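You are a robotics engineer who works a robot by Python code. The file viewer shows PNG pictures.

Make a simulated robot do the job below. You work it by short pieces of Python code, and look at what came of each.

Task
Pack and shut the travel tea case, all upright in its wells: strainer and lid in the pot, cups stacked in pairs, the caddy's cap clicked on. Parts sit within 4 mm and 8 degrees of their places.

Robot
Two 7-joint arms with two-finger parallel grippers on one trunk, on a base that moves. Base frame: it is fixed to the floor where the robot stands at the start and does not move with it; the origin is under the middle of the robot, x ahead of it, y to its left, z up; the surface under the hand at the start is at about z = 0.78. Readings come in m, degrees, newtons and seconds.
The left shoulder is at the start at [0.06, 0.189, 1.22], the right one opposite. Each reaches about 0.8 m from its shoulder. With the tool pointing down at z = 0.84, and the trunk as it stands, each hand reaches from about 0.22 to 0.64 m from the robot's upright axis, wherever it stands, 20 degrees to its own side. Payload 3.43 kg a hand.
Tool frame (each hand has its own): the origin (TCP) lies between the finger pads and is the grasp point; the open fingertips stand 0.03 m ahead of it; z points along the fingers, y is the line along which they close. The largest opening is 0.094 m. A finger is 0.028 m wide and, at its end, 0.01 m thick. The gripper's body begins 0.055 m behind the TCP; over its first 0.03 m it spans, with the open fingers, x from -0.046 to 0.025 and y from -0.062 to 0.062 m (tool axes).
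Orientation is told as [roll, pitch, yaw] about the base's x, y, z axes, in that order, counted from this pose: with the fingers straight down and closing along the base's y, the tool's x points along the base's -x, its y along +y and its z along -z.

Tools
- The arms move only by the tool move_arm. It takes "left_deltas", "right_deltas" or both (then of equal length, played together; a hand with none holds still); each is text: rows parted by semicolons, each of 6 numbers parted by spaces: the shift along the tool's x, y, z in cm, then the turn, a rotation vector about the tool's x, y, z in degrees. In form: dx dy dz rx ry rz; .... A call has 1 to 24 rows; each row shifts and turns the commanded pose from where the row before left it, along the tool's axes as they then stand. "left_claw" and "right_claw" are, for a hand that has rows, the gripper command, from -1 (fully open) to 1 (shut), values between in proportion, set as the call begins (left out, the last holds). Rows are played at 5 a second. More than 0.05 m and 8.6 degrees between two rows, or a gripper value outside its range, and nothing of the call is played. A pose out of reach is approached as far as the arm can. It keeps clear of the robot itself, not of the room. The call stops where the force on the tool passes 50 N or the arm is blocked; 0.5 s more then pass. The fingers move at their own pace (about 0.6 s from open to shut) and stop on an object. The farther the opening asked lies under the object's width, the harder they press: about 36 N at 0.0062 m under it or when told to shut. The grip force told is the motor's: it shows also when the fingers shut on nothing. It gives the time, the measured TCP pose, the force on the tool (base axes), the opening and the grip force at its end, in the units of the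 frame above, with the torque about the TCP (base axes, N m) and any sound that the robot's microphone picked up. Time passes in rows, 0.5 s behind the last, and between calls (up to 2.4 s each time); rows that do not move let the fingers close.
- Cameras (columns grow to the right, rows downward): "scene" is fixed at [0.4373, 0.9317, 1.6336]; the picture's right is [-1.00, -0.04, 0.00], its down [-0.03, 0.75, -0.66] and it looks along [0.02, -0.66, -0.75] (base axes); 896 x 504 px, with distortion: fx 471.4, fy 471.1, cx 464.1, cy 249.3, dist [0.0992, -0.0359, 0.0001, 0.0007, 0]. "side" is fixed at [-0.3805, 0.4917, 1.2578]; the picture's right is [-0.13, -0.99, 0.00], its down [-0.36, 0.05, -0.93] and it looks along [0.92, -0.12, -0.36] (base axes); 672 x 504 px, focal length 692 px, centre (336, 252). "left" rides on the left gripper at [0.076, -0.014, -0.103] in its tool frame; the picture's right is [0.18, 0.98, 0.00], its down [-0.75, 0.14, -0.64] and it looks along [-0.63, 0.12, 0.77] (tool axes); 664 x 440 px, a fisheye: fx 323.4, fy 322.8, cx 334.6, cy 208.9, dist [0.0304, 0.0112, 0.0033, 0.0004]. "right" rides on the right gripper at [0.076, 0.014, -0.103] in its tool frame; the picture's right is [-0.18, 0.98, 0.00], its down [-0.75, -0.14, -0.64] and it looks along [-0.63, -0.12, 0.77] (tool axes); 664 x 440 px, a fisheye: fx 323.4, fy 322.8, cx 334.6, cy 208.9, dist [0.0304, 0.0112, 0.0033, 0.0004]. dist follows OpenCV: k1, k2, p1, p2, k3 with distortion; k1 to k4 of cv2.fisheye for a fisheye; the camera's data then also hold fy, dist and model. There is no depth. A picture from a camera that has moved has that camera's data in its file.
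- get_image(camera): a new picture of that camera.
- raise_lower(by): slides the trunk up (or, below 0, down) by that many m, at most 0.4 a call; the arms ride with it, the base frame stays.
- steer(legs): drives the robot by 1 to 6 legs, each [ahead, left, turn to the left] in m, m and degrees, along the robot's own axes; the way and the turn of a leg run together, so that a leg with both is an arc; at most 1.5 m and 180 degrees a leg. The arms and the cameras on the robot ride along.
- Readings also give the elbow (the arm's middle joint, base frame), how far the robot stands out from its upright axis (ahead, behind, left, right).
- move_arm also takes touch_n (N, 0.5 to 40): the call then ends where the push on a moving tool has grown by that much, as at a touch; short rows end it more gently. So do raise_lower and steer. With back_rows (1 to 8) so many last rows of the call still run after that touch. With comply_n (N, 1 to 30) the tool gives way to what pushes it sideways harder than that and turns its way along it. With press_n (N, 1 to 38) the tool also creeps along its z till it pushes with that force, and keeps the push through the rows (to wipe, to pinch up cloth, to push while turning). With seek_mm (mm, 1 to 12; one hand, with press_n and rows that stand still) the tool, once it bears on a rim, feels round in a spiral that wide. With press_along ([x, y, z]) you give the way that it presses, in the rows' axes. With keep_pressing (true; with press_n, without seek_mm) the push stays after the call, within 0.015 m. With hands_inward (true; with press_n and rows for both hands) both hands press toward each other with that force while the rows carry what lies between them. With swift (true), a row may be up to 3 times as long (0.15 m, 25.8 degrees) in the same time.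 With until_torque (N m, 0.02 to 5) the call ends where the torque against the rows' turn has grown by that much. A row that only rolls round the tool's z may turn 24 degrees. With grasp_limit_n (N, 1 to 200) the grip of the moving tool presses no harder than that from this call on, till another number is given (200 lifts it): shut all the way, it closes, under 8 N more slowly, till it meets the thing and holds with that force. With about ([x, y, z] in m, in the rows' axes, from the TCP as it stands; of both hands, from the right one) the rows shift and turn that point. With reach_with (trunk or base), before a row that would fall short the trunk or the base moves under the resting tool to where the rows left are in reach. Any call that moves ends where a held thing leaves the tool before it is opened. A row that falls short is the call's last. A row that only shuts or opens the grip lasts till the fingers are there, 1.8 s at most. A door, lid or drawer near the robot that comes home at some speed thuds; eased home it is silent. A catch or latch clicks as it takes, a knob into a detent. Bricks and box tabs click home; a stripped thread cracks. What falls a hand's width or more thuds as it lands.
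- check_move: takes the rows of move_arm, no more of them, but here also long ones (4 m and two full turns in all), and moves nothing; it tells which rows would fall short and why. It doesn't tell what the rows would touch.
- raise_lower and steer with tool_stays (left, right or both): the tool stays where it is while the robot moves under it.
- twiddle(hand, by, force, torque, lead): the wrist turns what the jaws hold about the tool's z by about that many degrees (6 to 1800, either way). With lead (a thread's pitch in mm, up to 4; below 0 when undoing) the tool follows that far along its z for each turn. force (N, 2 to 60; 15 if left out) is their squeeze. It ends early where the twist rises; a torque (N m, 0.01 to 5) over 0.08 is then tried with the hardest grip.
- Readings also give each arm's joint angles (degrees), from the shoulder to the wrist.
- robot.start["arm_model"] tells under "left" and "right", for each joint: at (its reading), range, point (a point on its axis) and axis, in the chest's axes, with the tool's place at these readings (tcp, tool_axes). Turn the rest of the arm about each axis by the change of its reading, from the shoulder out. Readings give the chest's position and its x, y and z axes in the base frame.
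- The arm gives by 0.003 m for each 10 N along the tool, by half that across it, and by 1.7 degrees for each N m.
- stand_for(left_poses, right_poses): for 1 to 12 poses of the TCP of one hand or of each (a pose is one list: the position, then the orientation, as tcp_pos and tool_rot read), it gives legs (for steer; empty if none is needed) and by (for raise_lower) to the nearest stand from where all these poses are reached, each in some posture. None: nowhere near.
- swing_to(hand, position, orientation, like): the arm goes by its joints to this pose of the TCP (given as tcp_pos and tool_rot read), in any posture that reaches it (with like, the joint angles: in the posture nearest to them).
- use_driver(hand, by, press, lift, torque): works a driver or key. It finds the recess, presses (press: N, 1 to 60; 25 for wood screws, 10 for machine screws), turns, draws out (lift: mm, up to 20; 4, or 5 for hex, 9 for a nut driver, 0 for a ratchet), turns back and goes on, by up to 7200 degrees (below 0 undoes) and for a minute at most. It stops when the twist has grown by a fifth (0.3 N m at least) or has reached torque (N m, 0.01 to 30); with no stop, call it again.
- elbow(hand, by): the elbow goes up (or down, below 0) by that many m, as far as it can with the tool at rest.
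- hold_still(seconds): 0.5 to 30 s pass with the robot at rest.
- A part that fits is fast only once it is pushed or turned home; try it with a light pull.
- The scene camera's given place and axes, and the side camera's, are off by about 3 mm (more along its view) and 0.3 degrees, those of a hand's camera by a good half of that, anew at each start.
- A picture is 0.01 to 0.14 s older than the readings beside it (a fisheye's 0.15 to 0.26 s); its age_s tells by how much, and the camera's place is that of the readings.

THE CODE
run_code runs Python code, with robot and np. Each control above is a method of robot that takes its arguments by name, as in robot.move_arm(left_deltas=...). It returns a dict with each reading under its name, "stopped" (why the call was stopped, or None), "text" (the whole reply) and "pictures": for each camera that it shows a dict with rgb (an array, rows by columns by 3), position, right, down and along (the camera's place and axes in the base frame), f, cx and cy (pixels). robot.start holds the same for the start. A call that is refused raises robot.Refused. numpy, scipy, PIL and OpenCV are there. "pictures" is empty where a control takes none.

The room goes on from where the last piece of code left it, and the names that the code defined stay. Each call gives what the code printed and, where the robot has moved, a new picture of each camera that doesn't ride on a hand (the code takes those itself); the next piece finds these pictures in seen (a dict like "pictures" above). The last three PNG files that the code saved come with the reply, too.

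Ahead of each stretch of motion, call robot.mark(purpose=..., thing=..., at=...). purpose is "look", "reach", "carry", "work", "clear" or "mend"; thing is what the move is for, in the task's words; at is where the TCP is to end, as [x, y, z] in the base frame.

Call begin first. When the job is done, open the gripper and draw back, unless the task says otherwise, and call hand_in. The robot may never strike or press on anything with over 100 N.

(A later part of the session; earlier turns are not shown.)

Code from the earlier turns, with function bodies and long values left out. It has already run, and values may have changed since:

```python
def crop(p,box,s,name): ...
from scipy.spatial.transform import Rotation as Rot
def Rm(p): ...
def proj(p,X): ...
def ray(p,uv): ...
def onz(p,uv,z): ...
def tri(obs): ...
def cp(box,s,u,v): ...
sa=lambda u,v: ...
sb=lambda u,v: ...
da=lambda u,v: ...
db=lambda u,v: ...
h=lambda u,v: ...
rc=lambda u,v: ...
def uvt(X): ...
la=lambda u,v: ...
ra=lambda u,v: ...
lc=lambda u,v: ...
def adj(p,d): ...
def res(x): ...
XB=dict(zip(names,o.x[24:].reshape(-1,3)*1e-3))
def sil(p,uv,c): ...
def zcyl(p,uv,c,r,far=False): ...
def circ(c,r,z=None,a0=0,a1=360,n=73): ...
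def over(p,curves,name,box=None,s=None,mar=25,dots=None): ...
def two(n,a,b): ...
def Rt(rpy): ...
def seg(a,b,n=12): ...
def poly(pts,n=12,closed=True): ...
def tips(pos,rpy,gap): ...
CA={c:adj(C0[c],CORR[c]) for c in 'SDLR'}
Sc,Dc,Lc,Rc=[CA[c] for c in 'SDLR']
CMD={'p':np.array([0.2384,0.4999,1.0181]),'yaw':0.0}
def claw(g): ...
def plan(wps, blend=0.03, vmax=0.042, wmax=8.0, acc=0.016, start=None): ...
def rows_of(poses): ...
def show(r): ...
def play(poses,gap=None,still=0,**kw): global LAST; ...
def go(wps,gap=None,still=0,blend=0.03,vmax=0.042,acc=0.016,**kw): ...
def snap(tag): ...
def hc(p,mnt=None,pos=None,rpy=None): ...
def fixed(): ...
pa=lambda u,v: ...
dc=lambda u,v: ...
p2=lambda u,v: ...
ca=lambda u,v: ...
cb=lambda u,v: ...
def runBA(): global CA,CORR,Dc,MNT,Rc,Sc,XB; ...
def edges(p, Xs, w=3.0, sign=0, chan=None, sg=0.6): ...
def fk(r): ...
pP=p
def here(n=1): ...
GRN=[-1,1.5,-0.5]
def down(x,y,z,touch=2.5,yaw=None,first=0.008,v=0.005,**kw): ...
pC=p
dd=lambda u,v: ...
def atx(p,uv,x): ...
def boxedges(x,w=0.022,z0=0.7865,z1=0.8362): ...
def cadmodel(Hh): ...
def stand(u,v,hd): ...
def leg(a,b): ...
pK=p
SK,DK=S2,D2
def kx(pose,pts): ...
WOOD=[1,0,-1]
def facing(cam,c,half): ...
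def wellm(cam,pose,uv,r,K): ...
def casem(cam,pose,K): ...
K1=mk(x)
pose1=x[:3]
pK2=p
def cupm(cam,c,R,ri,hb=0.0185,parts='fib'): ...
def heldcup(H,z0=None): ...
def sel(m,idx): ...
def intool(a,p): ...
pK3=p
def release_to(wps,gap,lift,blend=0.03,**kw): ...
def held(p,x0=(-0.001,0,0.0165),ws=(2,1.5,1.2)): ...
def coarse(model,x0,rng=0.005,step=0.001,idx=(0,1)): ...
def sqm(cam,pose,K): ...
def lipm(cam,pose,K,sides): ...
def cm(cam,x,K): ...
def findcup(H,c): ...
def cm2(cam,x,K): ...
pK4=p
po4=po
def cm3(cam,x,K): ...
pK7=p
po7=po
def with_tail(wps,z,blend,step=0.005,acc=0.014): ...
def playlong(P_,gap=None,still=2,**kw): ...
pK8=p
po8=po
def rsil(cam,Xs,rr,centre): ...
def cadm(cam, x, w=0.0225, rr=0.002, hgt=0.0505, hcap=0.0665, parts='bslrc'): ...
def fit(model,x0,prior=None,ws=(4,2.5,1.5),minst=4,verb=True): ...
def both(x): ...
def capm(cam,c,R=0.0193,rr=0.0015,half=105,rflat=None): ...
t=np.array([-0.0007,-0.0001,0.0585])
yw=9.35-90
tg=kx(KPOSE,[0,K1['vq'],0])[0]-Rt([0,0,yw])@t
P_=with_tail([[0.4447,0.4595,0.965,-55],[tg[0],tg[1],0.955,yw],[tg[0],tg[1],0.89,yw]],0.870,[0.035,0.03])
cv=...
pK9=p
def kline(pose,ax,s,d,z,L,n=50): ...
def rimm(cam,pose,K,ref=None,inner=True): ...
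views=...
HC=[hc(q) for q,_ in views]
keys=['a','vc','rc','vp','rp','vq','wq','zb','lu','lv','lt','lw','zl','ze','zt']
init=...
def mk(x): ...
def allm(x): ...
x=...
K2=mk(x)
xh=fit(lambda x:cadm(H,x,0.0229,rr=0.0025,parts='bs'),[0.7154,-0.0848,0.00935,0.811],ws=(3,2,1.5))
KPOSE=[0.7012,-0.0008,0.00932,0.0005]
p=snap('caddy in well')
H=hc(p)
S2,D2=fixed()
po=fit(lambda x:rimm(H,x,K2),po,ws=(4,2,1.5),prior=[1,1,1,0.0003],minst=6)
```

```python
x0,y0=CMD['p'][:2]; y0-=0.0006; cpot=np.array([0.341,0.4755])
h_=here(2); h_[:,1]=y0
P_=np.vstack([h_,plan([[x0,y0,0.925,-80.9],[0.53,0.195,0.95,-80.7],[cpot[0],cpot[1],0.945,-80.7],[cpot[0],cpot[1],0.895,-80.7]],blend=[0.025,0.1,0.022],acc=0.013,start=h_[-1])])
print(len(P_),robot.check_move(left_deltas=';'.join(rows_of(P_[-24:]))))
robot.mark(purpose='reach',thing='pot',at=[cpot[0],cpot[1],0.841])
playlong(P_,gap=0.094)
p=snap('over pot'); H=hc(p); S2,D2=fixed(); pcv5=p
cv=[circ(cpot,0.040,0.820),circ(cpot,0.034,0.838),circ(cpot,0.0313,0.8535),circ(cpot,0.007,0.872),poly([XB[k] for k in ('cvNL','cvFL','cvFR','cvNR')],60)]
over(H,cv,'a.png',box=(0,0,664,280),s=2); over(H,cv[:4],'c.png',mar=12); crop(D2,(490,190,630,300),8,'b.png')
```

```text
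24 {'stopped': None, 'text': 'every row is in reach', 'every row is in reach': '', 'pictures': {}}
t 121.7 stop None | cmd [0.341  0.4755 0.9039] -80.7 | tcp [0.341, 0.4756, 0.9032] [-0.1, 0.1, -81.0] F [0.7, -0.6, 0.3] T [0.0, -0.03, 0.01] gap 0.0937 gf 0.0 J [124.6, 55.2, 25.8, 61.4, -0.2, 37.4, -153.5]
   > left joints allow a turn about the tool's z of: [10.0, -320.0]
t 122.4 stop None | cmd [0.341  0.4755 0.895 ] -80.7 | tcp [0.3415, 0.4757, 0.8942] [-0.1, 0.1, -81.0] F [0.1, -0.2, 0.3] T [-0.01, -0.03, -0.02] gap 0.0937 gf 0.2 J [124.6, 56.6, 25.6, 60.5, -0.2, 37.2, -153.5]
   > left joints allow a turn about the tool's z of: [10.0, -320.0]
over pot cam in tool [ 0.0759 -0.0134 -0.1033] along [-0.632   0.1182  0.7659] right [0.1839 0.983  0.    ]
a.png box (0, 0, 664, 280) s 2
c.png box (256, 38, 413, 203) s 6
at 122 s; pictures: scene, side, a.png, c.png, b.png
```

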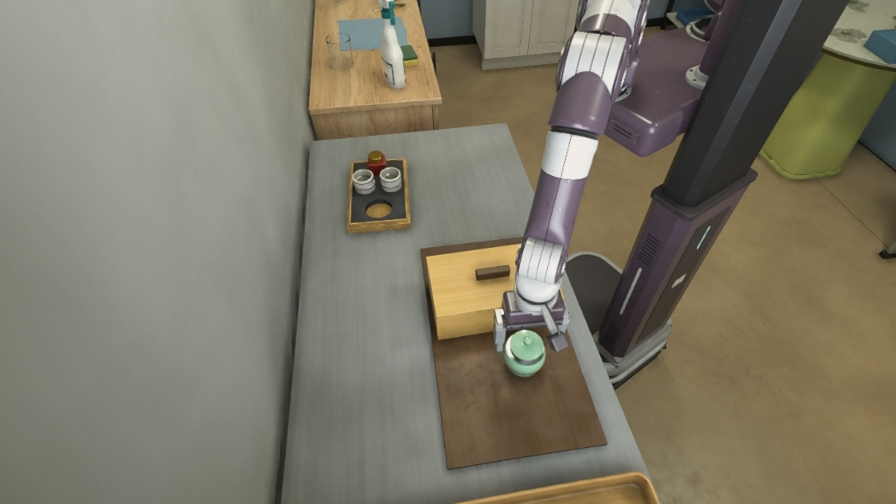

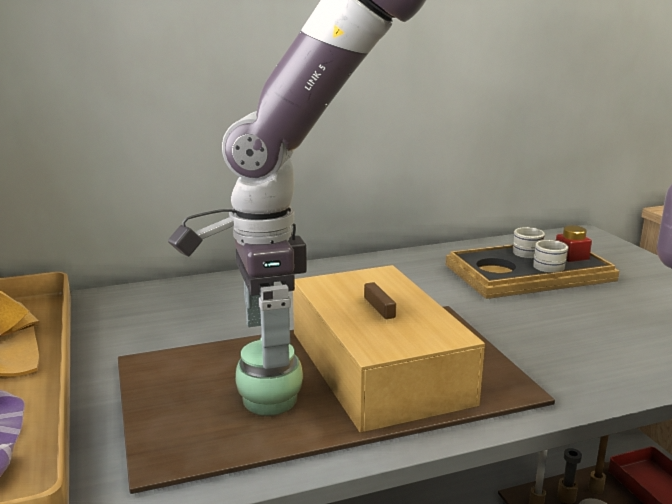

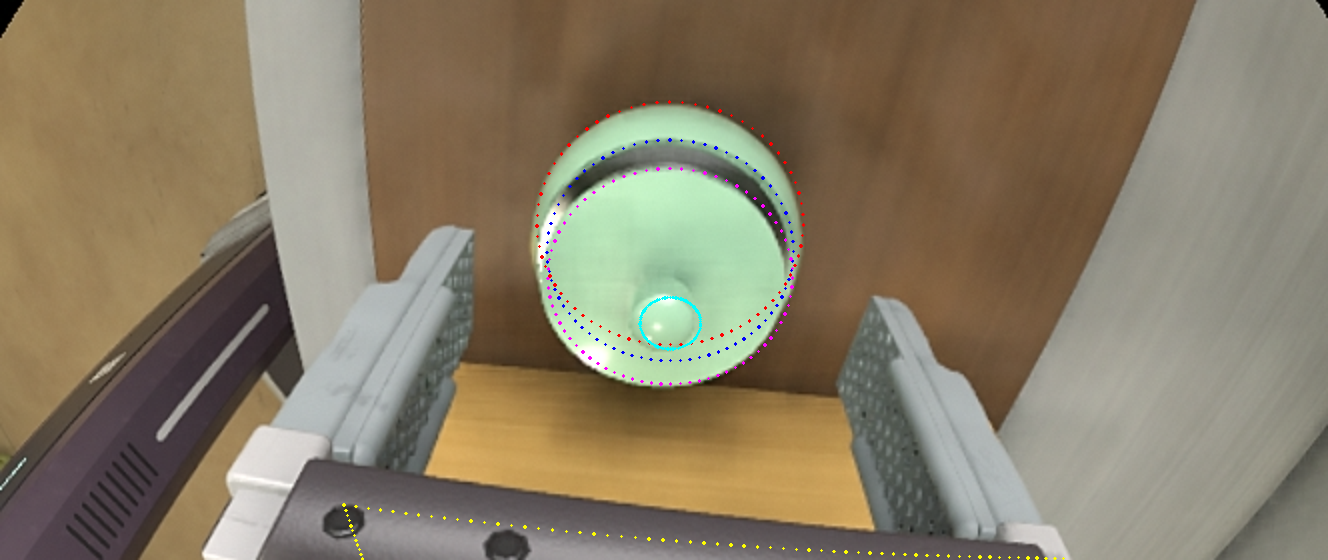

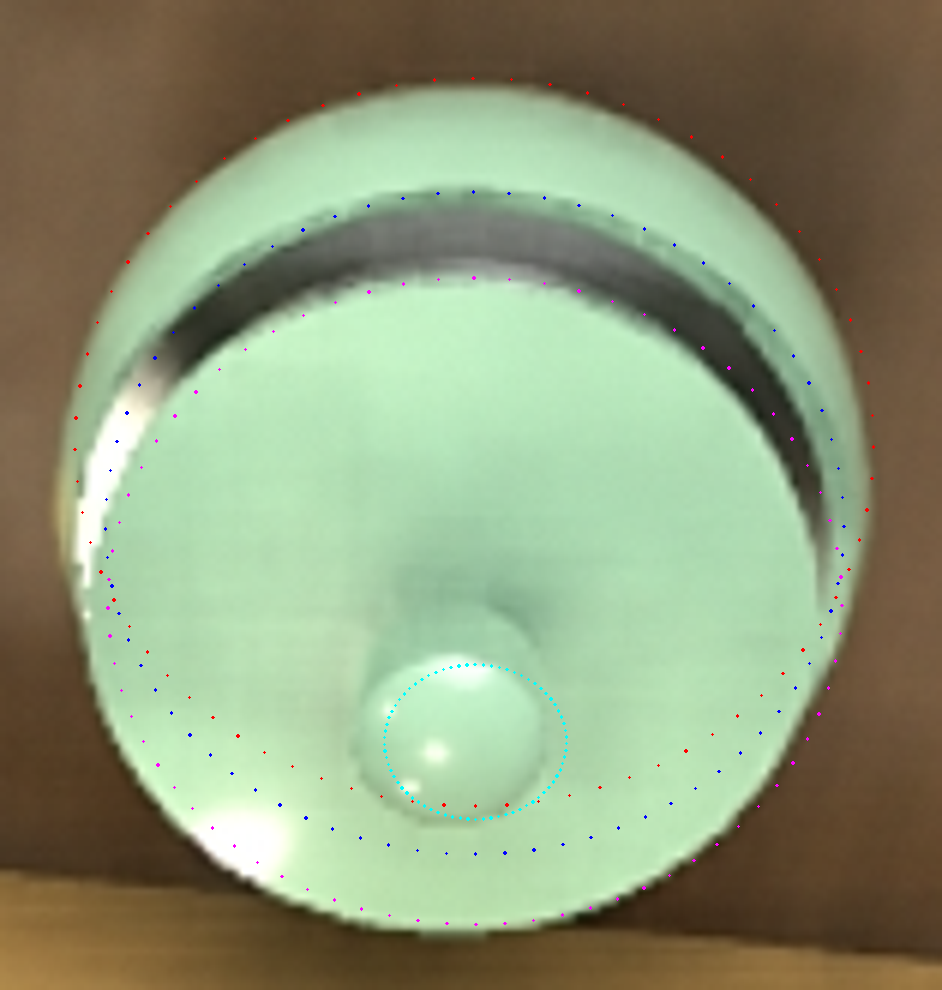

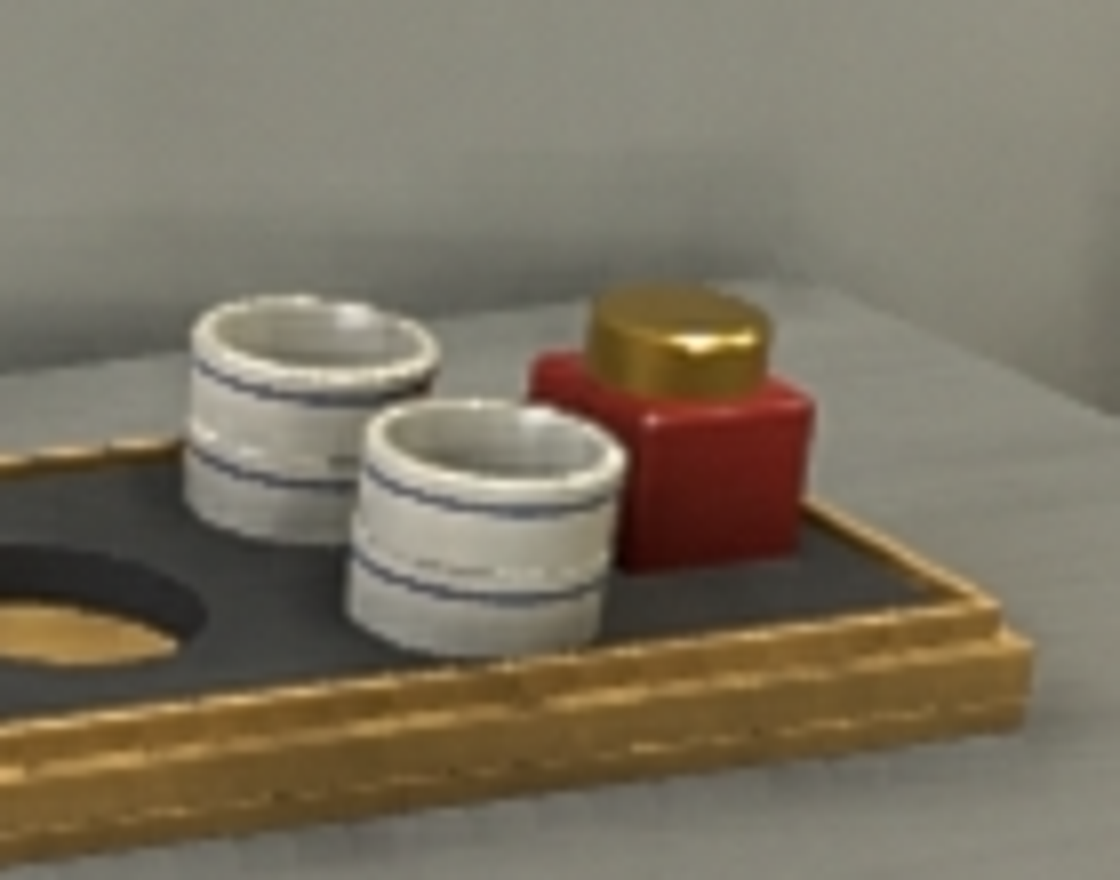

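```python
r=go([[0.3403,0.4749,0.885,-80.7],[0.3403,0.4749,0.842,-80.7]],blend=0.004,acc=0.01,vmax=0.02); assert not r['stopped']
robot.mark(purpose='carry',thing='pot',at=[0.690,0.0665,0.842])
play(here(4),gap=0,grasp_limit_n=28)
pG=snap('pot gripped'); HG=hc(pG); pGp=pG
def potsil(cam,c,rb,zc,k,a0,a1,n=50):
    a=np.radians(np.linspace(a0,a1,n)); e=np.stack([np.cos(a),np.sin(a)],1); o=cam['position']; z=np.full(n,zc); de=e@(o[:2]-np.array(c[:2]))
    for i in range(12):
        r=rb-k*(z-zc)**2; z=zc-(de-r)/(o[2]-z)/(2*k)
    return np.c_[np.array(c[:2])+e*(rb-k*(z-zc)**2)[:,None],z]
def potm(cam,c,sh,rngs,dz=0):
    f=facing(cam,np.array([c[0],c[1],0]),0)[0]; return [(cam,potsil(cam,c,sh[0],sh[1]+dz,sh[2]*1000,f+a,f+b),0,[0,1,0]) for a,b in rngs]
Hp5=hc(pcv5); HpP=hc(pP); HpC=hc(pC)
def mm(x): return potm(Dc,x[3:5],x,[(-99,-78),(78,99)])+potm(CA['L'],x[3:5],x,[(-100,-55),(55,100)])+potm(Sc,x[3:5],x,[(-110,-50),(50,110)])+potm(Hp5,x[5:7],x,[(-100,100)])
x=fit(mm,[0.040,0.821,0.0165,0.3407,0.476,0.3402,0.4748],ws=(3,2,1.5),prior=[.002,.002,.003,1,1,1,1]); PS=x[:3]
g=fit(lambda x:potm(HG,x,PS,[(-62,62)],x[2]),[0.3403,0.4749,0.0],ws=(4,2,1.5),prior=[1,1,0.0005]); t=intool([g[0],g[1],0.7855+g[2]],pG); print(t*1e3)
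l=fit(lambda x:[(HG,circ(x,0.0313,None,*facing(HG,np.array(x),60)),0,[0,1,0]),(HG,circ(x,0.0313,x[2]+0.001,*(np.array(facing(HG,np.array(x),60))+180)),0,GRN)],[0.3403,0.4749,0.8535],ws=(5,3,1.5)); print('lid',intool(l,pG)*1e3)
over(HG,[m[1] for m in potm(HG,g,PS,[(-62,62)],g[2])]+[circ(l,0.0313),circ(g,0.034,0.838),circ(g,0.033,0.7885,30,160)],'a.png',box=(220,40,460,260),s=5)
over(Dc,[m[1] for m in mm(x)[:2]]+[circ(x[3:5],0.033,0.7885)],'b.png',mar=12)
```

```text
t 123.7 stop None | cmd [0.3403 0.4749 0.842 ] -80.7 | tcp [0.3405, 0.4756, 0.8423] [-0.1, 0.0, -81.0] F [0.9, -0.3, 0.2] T [0.0, 0.01, -0.01] gap 0.0937 gf 0.0 J [124.6, 65.3, 25.0, 54.9, -0.2, 34.7, -153.5]
   > left joints allow a turn about the tool's z of: [10.0, -320.0]
t 125.3 stop None | cmd [0.3403 0.4749 0.842 ] -80.7 | tcp [0.3404, 0.4757, 0.8423] [-0.2, -0.2, -80.8] F [-0.5, 0.4, 1.2] T [0.01, -0.01, -0.01] gap 0.0784 gf 25.2 J [124.6, 65.6, 24.8, 54.7, -0.2, 35.0, -153.5]
   > left joints allow a turn about the tool's z of: [10.0, -320.0]
pot gripped cam in tool [ 0.0752 -0.014  -0.1029] along [-0.6301  0.1163  0.7678] right [0.1823 0.9832 0.0007]
  fit [0.0397 0.8213 0.0122 0.3404 0.4758 0.3404 0.4741] [(50, 0.41), (50, 0.1), (50, 0.11), (50, 0.1), (39, 0.46), (50, 0.22), (48, 0.12)]
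  fit [ 0.3401  0.4744 -0.0009] [(44, 0.44)]
[-0.4745 -0.2538 57.4192]
  fit [0.3389 0.4755 0.8536] [(71, 0.27), (29, 0.1)]
lid [  0.8043  -1.2441 -11.5739]
a.png box (220, 40, 460, 260) s 5
b.png box (223, 348, 313, 426) s 12
at 125 s; pictures: scene, side, a.png, b.png
```

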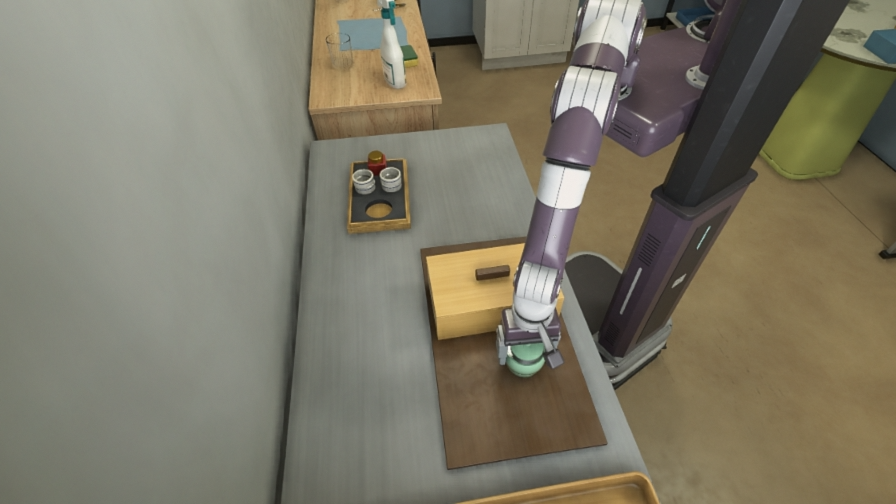

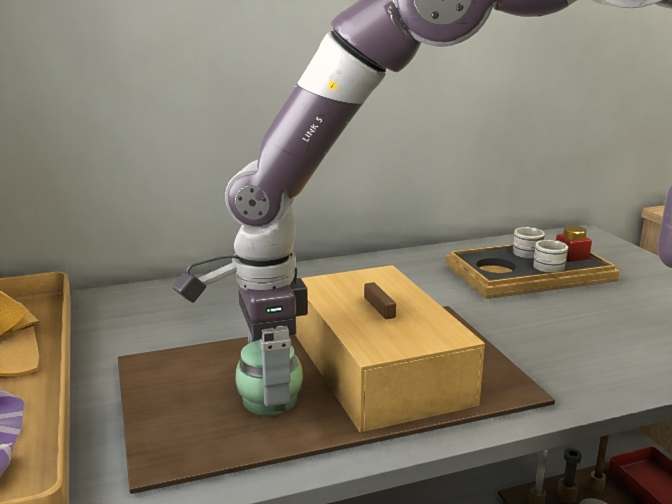

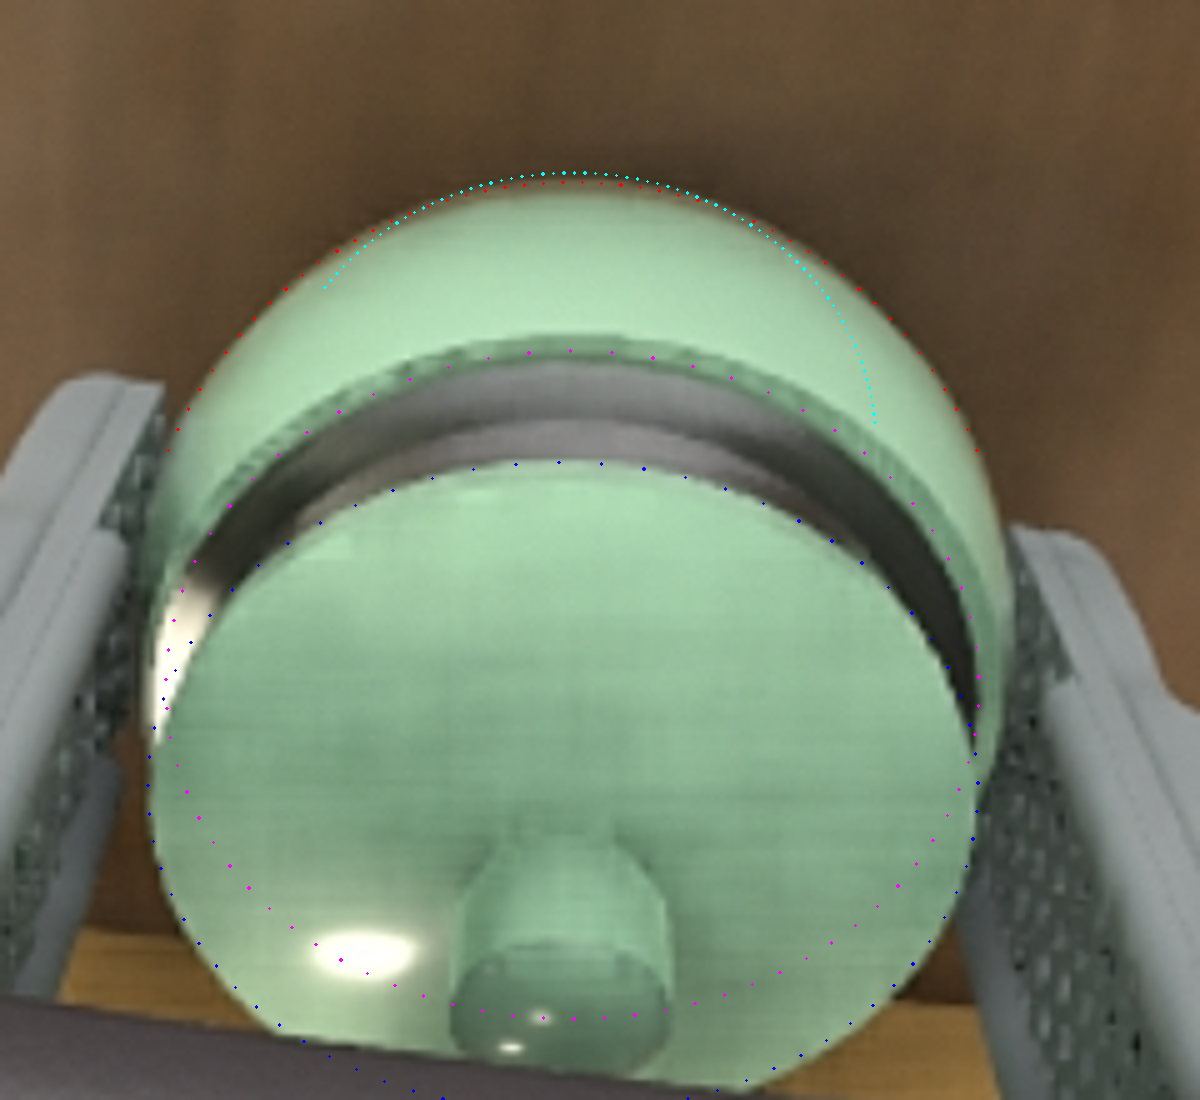

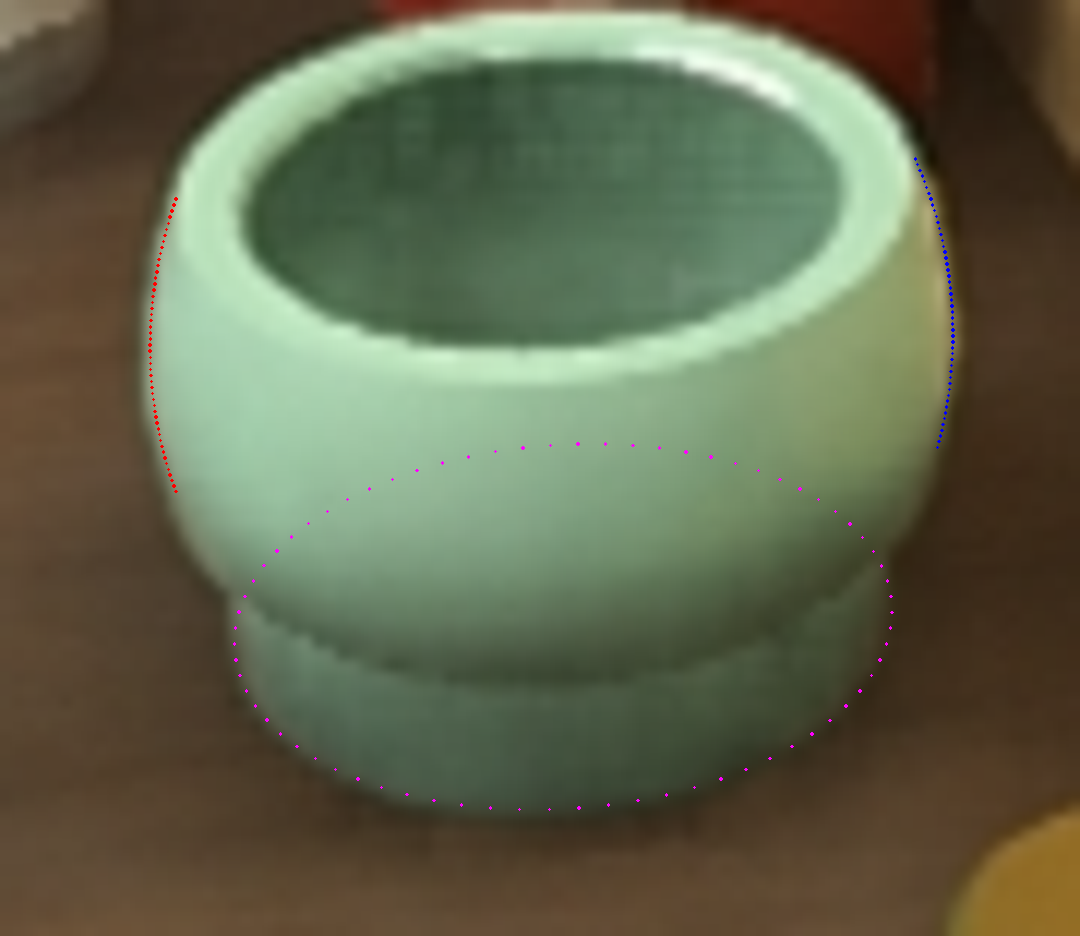

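```python
t=np.array([-0.0003,-0.0001,0.057]); yw=-80.7; tg=np.array([0.6896,0.0666])
robot.mark(purpose='carry',thing='pot',at=[tg[0],tg[1],0.843])
P_=with_tail([[0.3403,0.4749,0.975,yw],[0.53,0.255,0.975,yw],[tg[0],tg[1],0.935,yw],[tg[0],tg[1],0.885,yw]],0.870,[0.035,0.08,0.025],acc=0.014); print(len(P_))
if len(P_)<=24:
    play(P_,still=min(2,24-len(P_)))
    if len(P_)>22: LAST=robot.hold_still(seconds=0.5)
else: playlong(P_)
p=snap('pot over well'); H=hc(p); S2,D2=fixed(); pK11=p
def cm4(c,x): return rimm(c,x,K2)+[(m[0],m[1],0,[0,0,1]) for m in sel(wellm(c,x,(0,K2['vp']),K2['rp'],K2),[0])]
x0=coarse(lambda x:rimm(H,x,K2),KPOSE,rng=0.003); po=fit(lambda x:rimm(H,x,K2),x0,ws=(3,2,1.5),prior=[1,1,1,0.0005],minst=6); print('target',kx(po,[0,K2['vp'],0])[0]-Rt([0,0,yw])@t)
g2=fit(lambda x:potm(H,x,PS,[(-62,62)],g[2]+0.028),tg,ws=(4,2,1.5)); print(intool([g2[0],g2[1],0],p)*1e3)
l2=fit(lambda x:[(H,circ(x,0.0313,None,*facing(H,np.array(x),60)),0,[0,1,0]),(H,circ(x,0.0313,x[2]+0.001,*(np.array(facing(H,np.array(x),60))+180)),0,GRN)],CMD['p']+Rt([0,0,yw])@intool(l,pG),ws=(5,3,1.5)); print('lid',intool(l2,p)*1e3)
over(H,[m[1] for m in cm4(H,po)+potm(H,g2,PS,[(-62,62)],g[2]+0.028)]+[circ(l2,0.0313)],'a.png',box=(150,0,550,270),s=3.3); crop(D2,(440,180,600,300),7,'b.png')
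```

```text
24
t 131.1 stop None | cmd [0.6896 0.0666 0.87  ] -80.7 | tcp [0.6896, 0.0647, 0.8704] [0.0, 0.2, -80.8] F [0.6, 0.4, -2.1] T [0.04, -0.02, 0.01] gap 0.0784 gf 25.3 J [58.2, 62.2, 24.1, 55.9, -0.3, 37.7, -87.0]
   > left joints allow a turn about the tool's z of: [80.0, -260.0]
pot over well cam in tool [ 0.0776 -0.0143 -0.1024] along [-0.6312  0.1188  0.7665] right [0.1848 0.9828 0.    ]
  fit [ 0.7005  0.0013  0.0095 -0.0003] [(15, 0.09), (22, 0.3), (0, None), (20, 0.09), (35, 0.01), (27, 0.1), (0, None), (0, None)]
target [0.6894 0.0688 0.0567]
  fit [0.6893 0.0662] [(50, 0.3)]
[ -0.3111  -0.3338 870.    ]
  fit [0.6881 0.0676 0.8815] [(73, 0.29), (31, 0.18)]
lid [  1.1878  -1.2796 -11.4589]
a.png box (150, 0, 550, 270) s 3.3
at 132 s; pictures: scene, side, a.png, b.png
```

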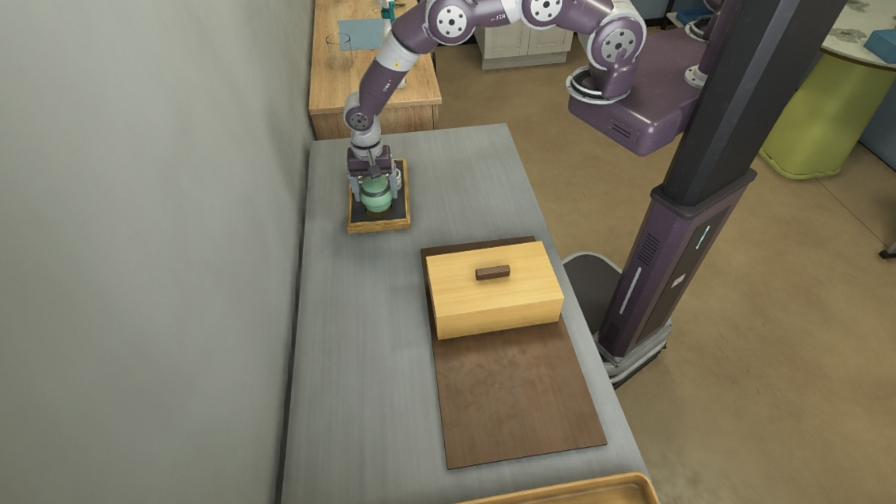

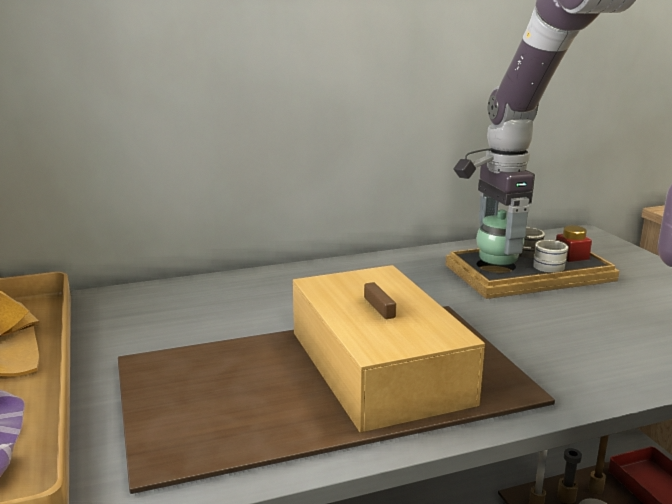

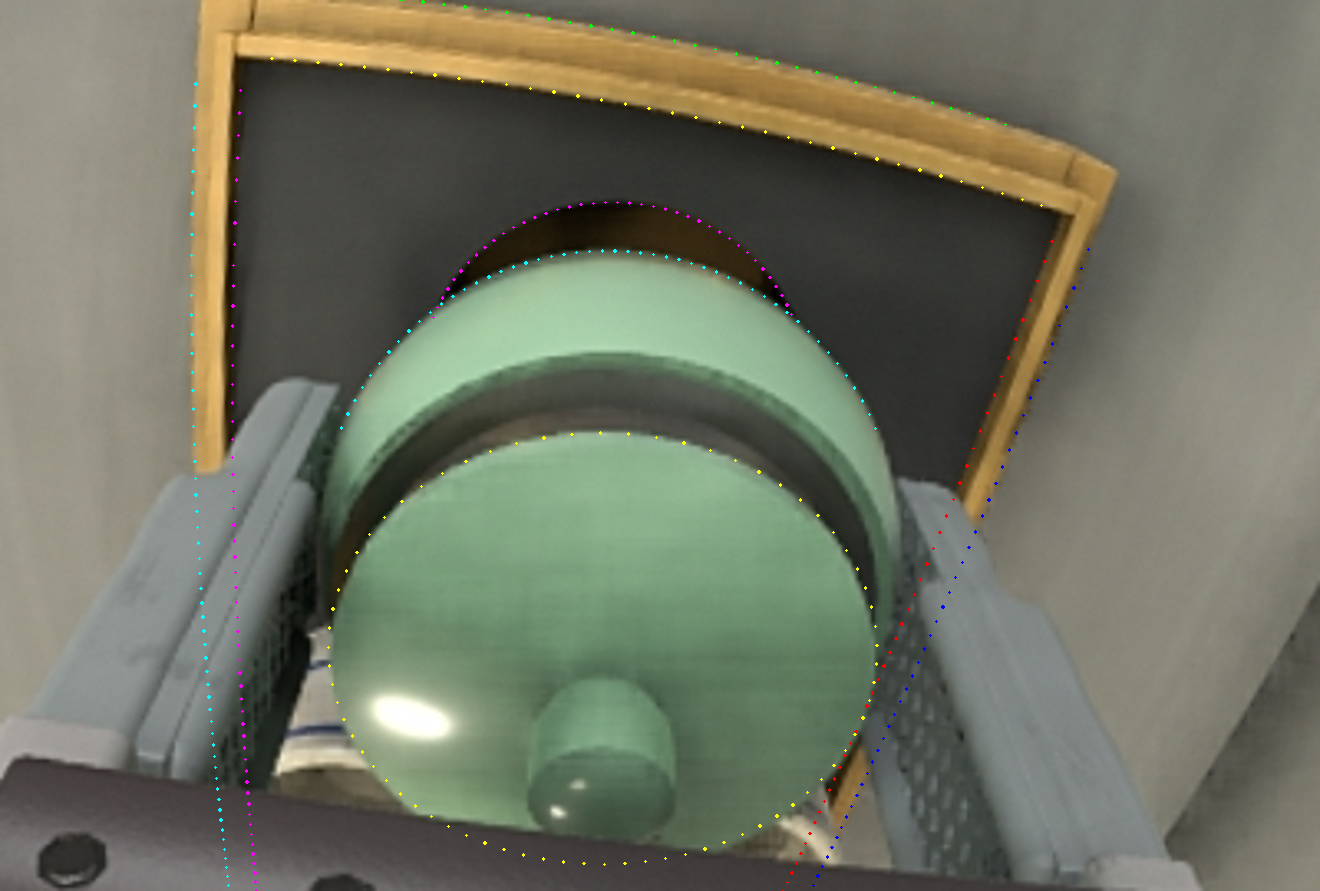

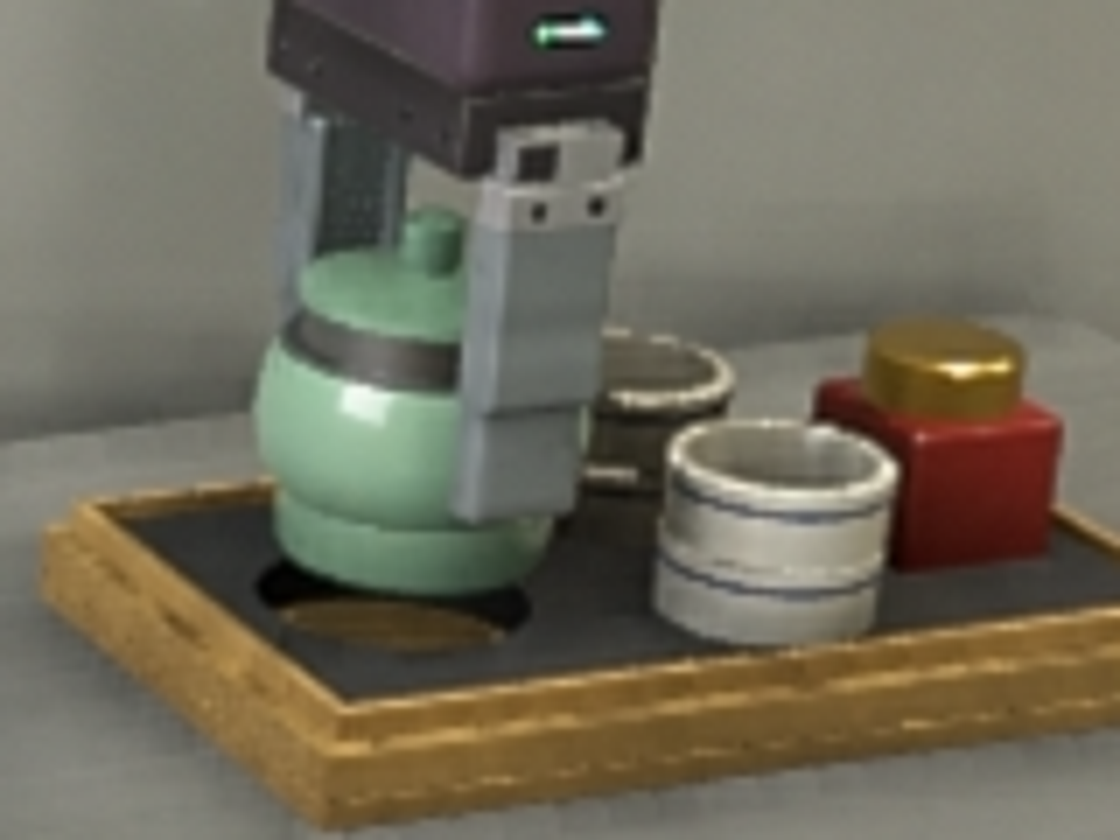

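```python
def sidecheck(D2,zfoot,c0):
    e=np.array([-np.sin(np.arctan2(c0[1]-D2['position'][1],c0[0]-D2['position'][0])),np.cos(np.arctan2(c0[1]-D2['position'][1],c0[0]-D2['position'][0]))])
    f=fit(lambda x:[(D2,np.array([[*(c0+e*(x[0]+s*x[1])),z] for z in np.linspace(zfoot+0.005,zfoot+0.013,8)]),0,[0,1,0]) for s in (1,-1)],[0,0.033],ws=(3,2,1.5))
    w=fit(lambda x:[(DK,circ([*(c0+e*x[0]),x[2]],x[1],None,-120,80),0,[0,0,1]),(DK,circ([*(c0+e*x[0]),x[2]],x[1],None,120,200),0,[1,0,0])],[0,0.0337,0.8009],ws=(3,2,1.5))
    print('foot minus well along',e,(f[0]-w[0])*1e3)
sidecheck(D2,0.8135,np.array([0.69,0.0665]))
go([[0.6896,0.0688,0.866,yw],[0.6896,0.0688,0.861,yw]],blend=0.002,vmax=0.003,acc=0.004,still=2)
p=snap('pot near well'); H=hc(p); S2,D2=fixed(); pK12=p
x0=coarse(lambda x:rimm(H,x,K2),po,rng=0.003); po=fit(lambda x:cm4(H,x),x0,ws=(3,2,1.5),prior=[1,1,1,0.0005],minst=6); print('target',kx(po,[0,K2['vp'],0])[0]-Rt([0,0,yw])@t)
sidecheck(D2,0.8045,np.array([0.69,0.0665])); crop(D2,(440,180,600,300),7,'b.png')
```

```text
fit [-0.0023  0.0334] [(8, 0.15), (8, 0.2)]
  fit [0.0005 0.0337 0.8013] [(73, 0.1), (73, 0.1)]
foot minus well along [0.369  0.9294] -2.8619278620979194
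t 133.3 stop None | cmd [0.6896 0.0688 0.861 ] -80.7 | tcp [0.689, 0.0686, 0.8608] [-0.1, 0.2, -80.8] F [-0.6, 0.1, -2.4] T [-0.02, -0.03, 0.02] gap 0.0784 gf 25.6 J [58.5, 64.0, 23.9, 54.7, -0.3, 37.4, -87.2]
   > left joints allow a turn about the tool's z of: [80.0, -260.0]
pot near well cam in tool [ 0.0754 -0.0139 -0.1034] along [-0.632   0.1175  0.766 ] right [0.183  0.9832 0.0001]
  fit [0.7007 0.0007 0.0095 0.0003] [(13, 0.12), (23, 0.22), (0, None), (18, 0.09), (35, 0.11), (35, 0.09), (0, None), (0, None), (27, 0.2)]
target [0.6895 0.0682 0.0573]
  fit [0.0009 0.0324] [(8, 0.14), (7, 0.18)]
  fit [0.0005 0.0337 0.8013] [(73, 0.1), (73, 0.1)]
foot minus well along [0.369  0.9294] 0.33028905668710984
at 133 s; pictures: scene, side, b.png
```

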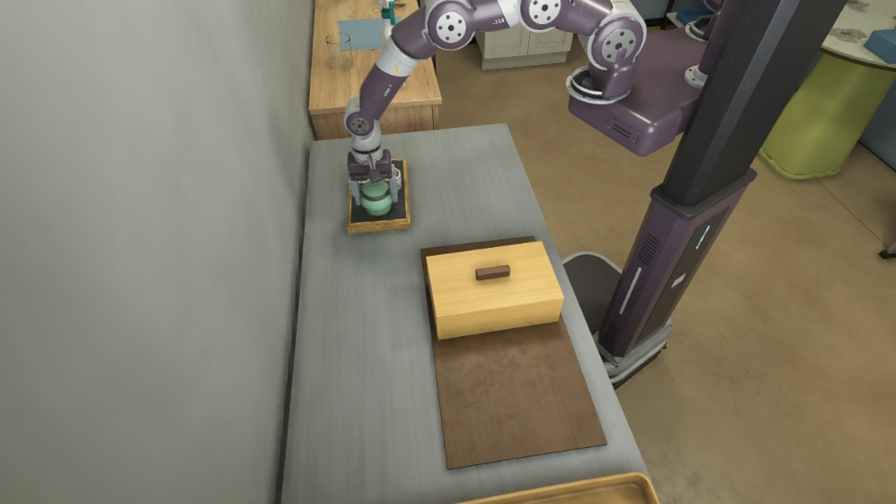

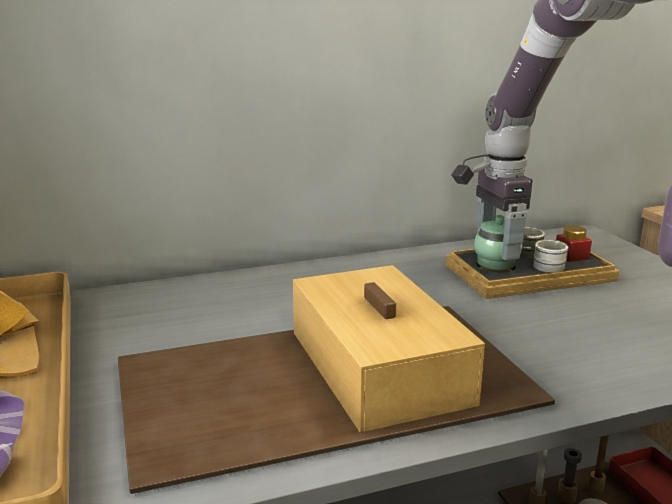

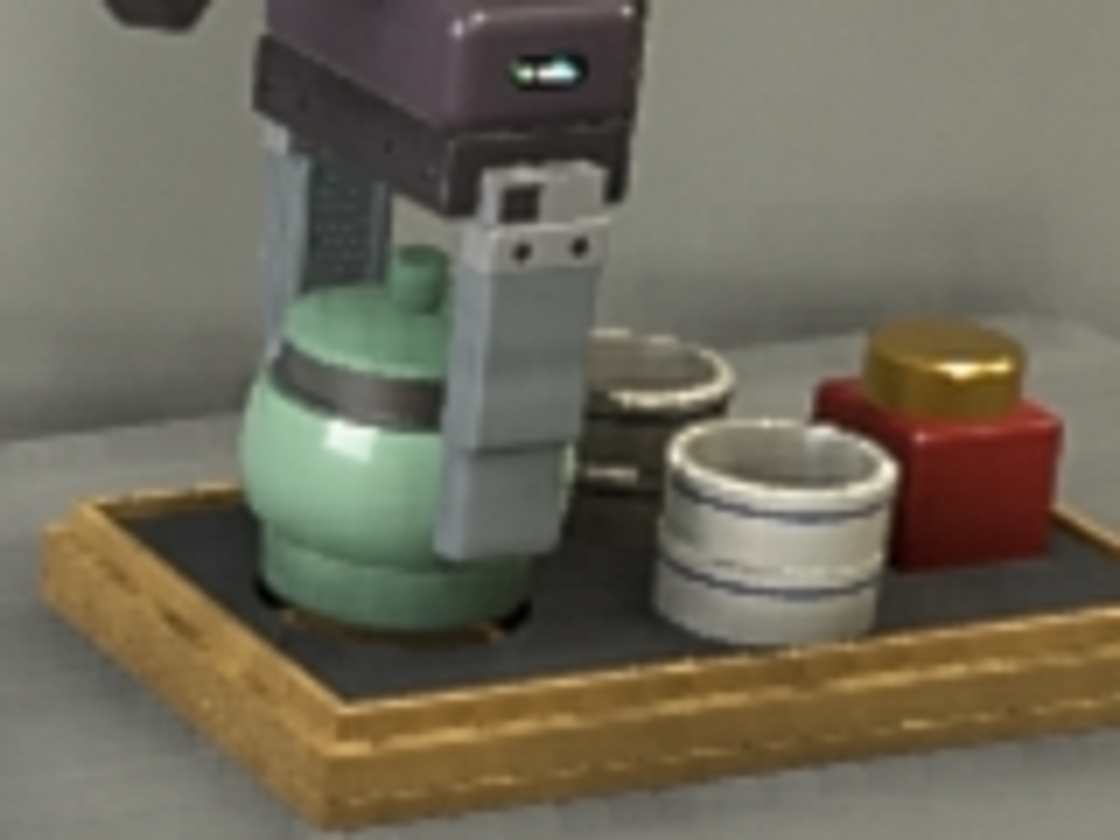

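```python
robot.mark(purpose='carry',thing='pot',at=[0.6896,0.0682,0.842])
down(0.6896,0.0682,0.837,first=0.002,v=0.003,touch=5)
p=snap('pot in well'); H=hc(p); S2,D2=fixed(); pK13=p
x0=coarse(lambda x:rimm(H,x,K2),po,rng=0.003); po=fit(lambda x:rimm(H,x,K2),x0,ws=(3,2,1.5),prior=[1,1,1,0.0005],minst=6); print('target',kx(po,[0,K2['vp'],0])[0]-Rt([0,0,yw])@t)
l2=fit(lambda x:[(H,circ(x,0.0313,None,*facing(H,np.array(x),60)),0,[0,1,0]),(H,circ(x,0.0313,x[2]+0.001,*(np.array(facing(H,np.array(x),60))+180)),0,GRN)],CMD['p']+Rt([0,0,yw])@intool(l,pG),ws=(5,3,1.5)); print('lid',intool(l2,p)*1e3)
crop(p,(100,0,600,270),2.6,'a.png'); crop(D2,(440,180,600,300),7,'b.png')
```

```text
t 135.6 stop stopped in row 9 (left hand): the force on the tool changed by as much as was asked; the commanded pose now lies on the row's line, as far along as the tool got | cmd [0.6896 0.0682 0.837 ] -80.7 | tcp [0.6888, 0.0686, 0.8424] [-0.1, 0.2, -80.8] F [0.2, 1.2, -0.9] T [0.0, -0.02, -0.03] gap 0.0784 gf 24.9 J [58.6, 67.4, 23.4, 52.5, -0.3, 36.8, -87.3]
   > left joints allow a turn about the tool's z of: [80.0, -260.0]
   > stopped in row 9 (left hand): the force on the tool changed by as much as was asked; the commanded pose now lies on the row's line, as far along as the tool got
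z now 0.8426657835213468
pot in well cam in tool [ 0.0757 -0.0138 -0.1028] along [-0.6306  0.1173  0.7671] right [ 0.182   0.9834 -0.0007]
  fit [ 0.7006 -0.0004  0.0094  0.0008] [(13, 0.1), (18, 0.2), (0, None), (18, 0.08), (35, 0.1), (35, 0.09), (0, None), (0, None)]
target [0.6895 0.067  0.0578]
  fit [0.6881 0.0694 0.8543] [(73, 0.29), (31, 0.21)]
lid [  1.427   -1.3256 -11.6621]
at 136 s; pictures: scene, side, a.png, b.png
```

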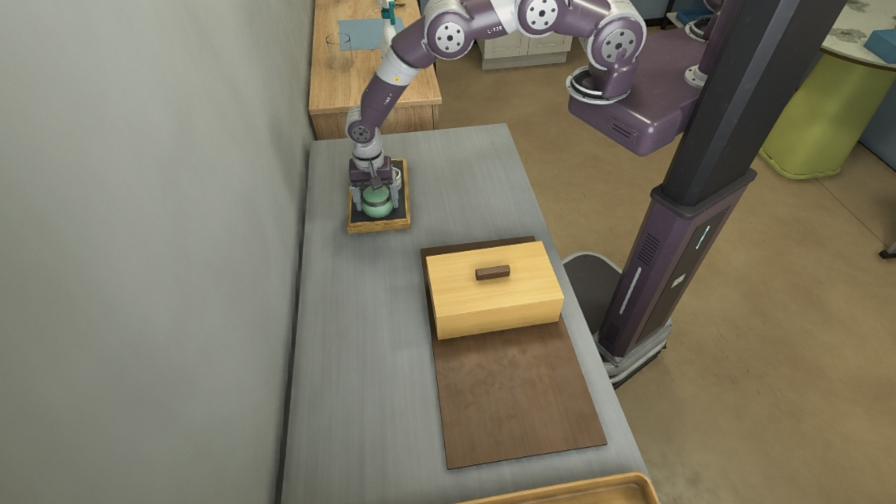

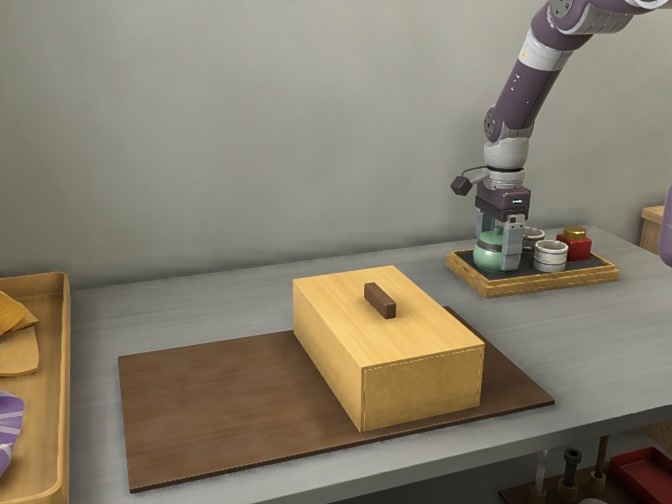

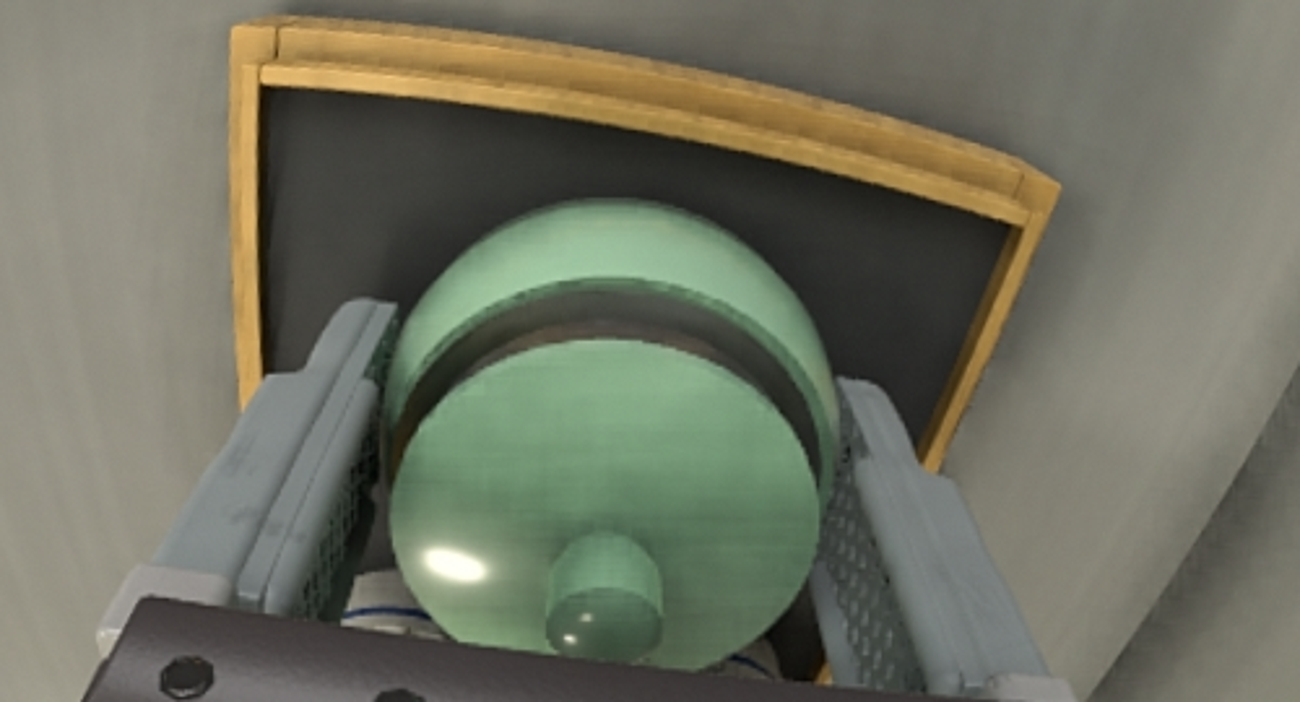

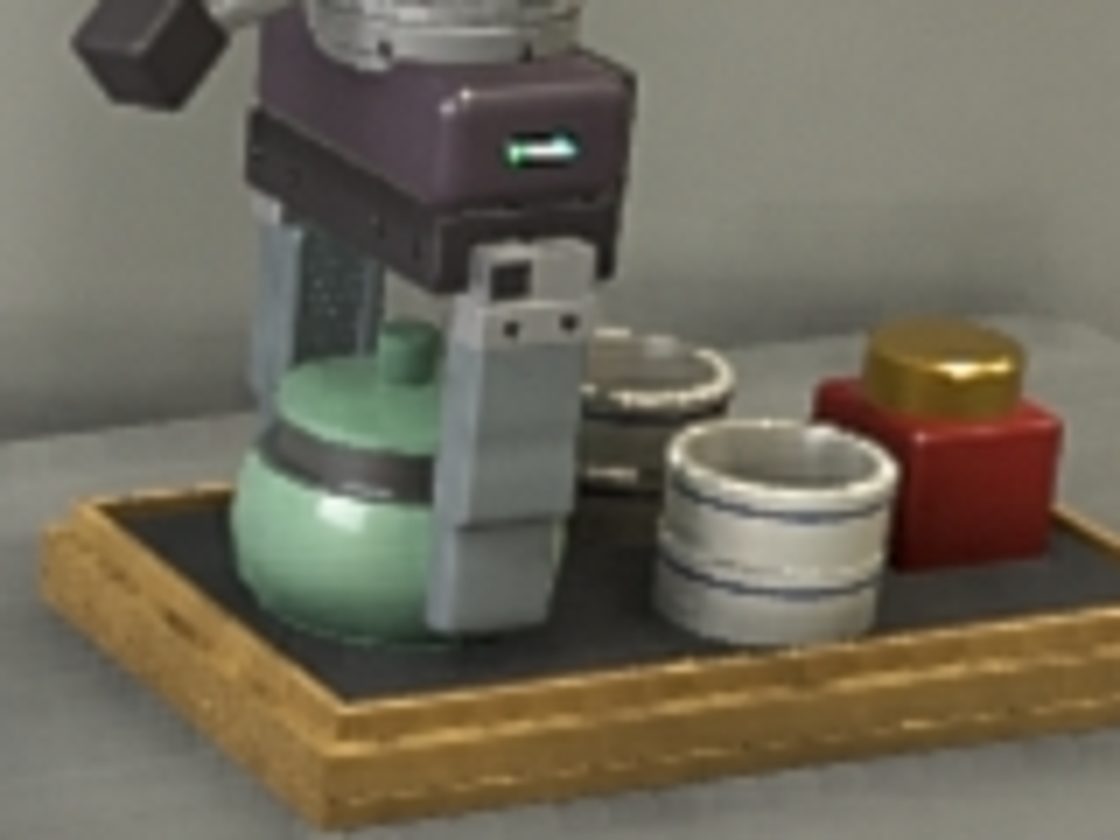

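```python
x0,y0=CMD['p'][:2]
robot.mark(purpose='clear',thing='pot',at=[x0,y0,0.925])
play(np.vstack([here(2),plan([[x0,y0,0.925,yw]])]),gap=0.094,still=1)
pK14=snap('above packed case')
robot.mark(purpose='reach',thing="case's cover",at=[0.4055,0.3305,0.904])
P_=plan([[0.55,0.195,0.965,-34],[0.4055,0.3305,0.962,12.4],[0.4055,0.3305,0.938,12.4]],blend=[0.1,0.012],acc=0.012); print(len(P_))
play(P_,gap=0.040,still=3)
p=snap('over handle'); H=hc(p); S2,D2=fixed(); pH=p; SP,DP=S2,D2
crop(pK14,(100,0,600,270),2.6,'a.png'); crop(D2,(440,190,630,305),7,'b.png')
over(H,[poly([XB[k] for k in ('cvNL','cvFL','cvFR','cvNR')],60)],'c.png',box=(0,0,664,300),s=2)
```

```text
t 137.7 stop None | cmd [0.6896 0.0682 0.925 ] -80.7 | tcp [0.6887, 0.0685, 0.9266] [-0.1, 0.2, -80.8] F [-0.4, -0.1, 0.4] T [0.01, -0.01, -0.02] gap 0.0936 gf 0.1 J [58.5, 53.9, 24.2, 60.9, -0.3, 41.0, -87.3]
   > left joints allow a turn about the tool's z of: [80.0, -260.0]
above packed case cam in tool [ 0.0763 -0.0143 -0.102 ] along [-0.6305  0.1172  0.7673] right [0.1836 0.9831 0.0007]
16
t 142.3 stop None | cmd [0.4055 0.3305 0.938 ] 12.4 | tcp [0.4045, 0.3299, 0.938] [0.0, 0.1, 12.4] F [-0.2, -0.4, 0.1] T [-0.01, 0.0, 0.0] gap 0.0399 gf 0.1 J [108.9, 31.4, 38.3, 87.3, 0.1, 23.0, -44.7]
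   > left joints allow a turn about the tool's z of: [120.0, -210.0]
over handle cam in tool [ 0.0756 -0.0135 -0.1027] along [-0.6328  0.1171  0.7654] right [0.1826 0.9832 0.0006]
c.png box (0, 0, 664, 300) s 2
at 142 s; pictures: scene, side, a.png, b.png, c.png
```

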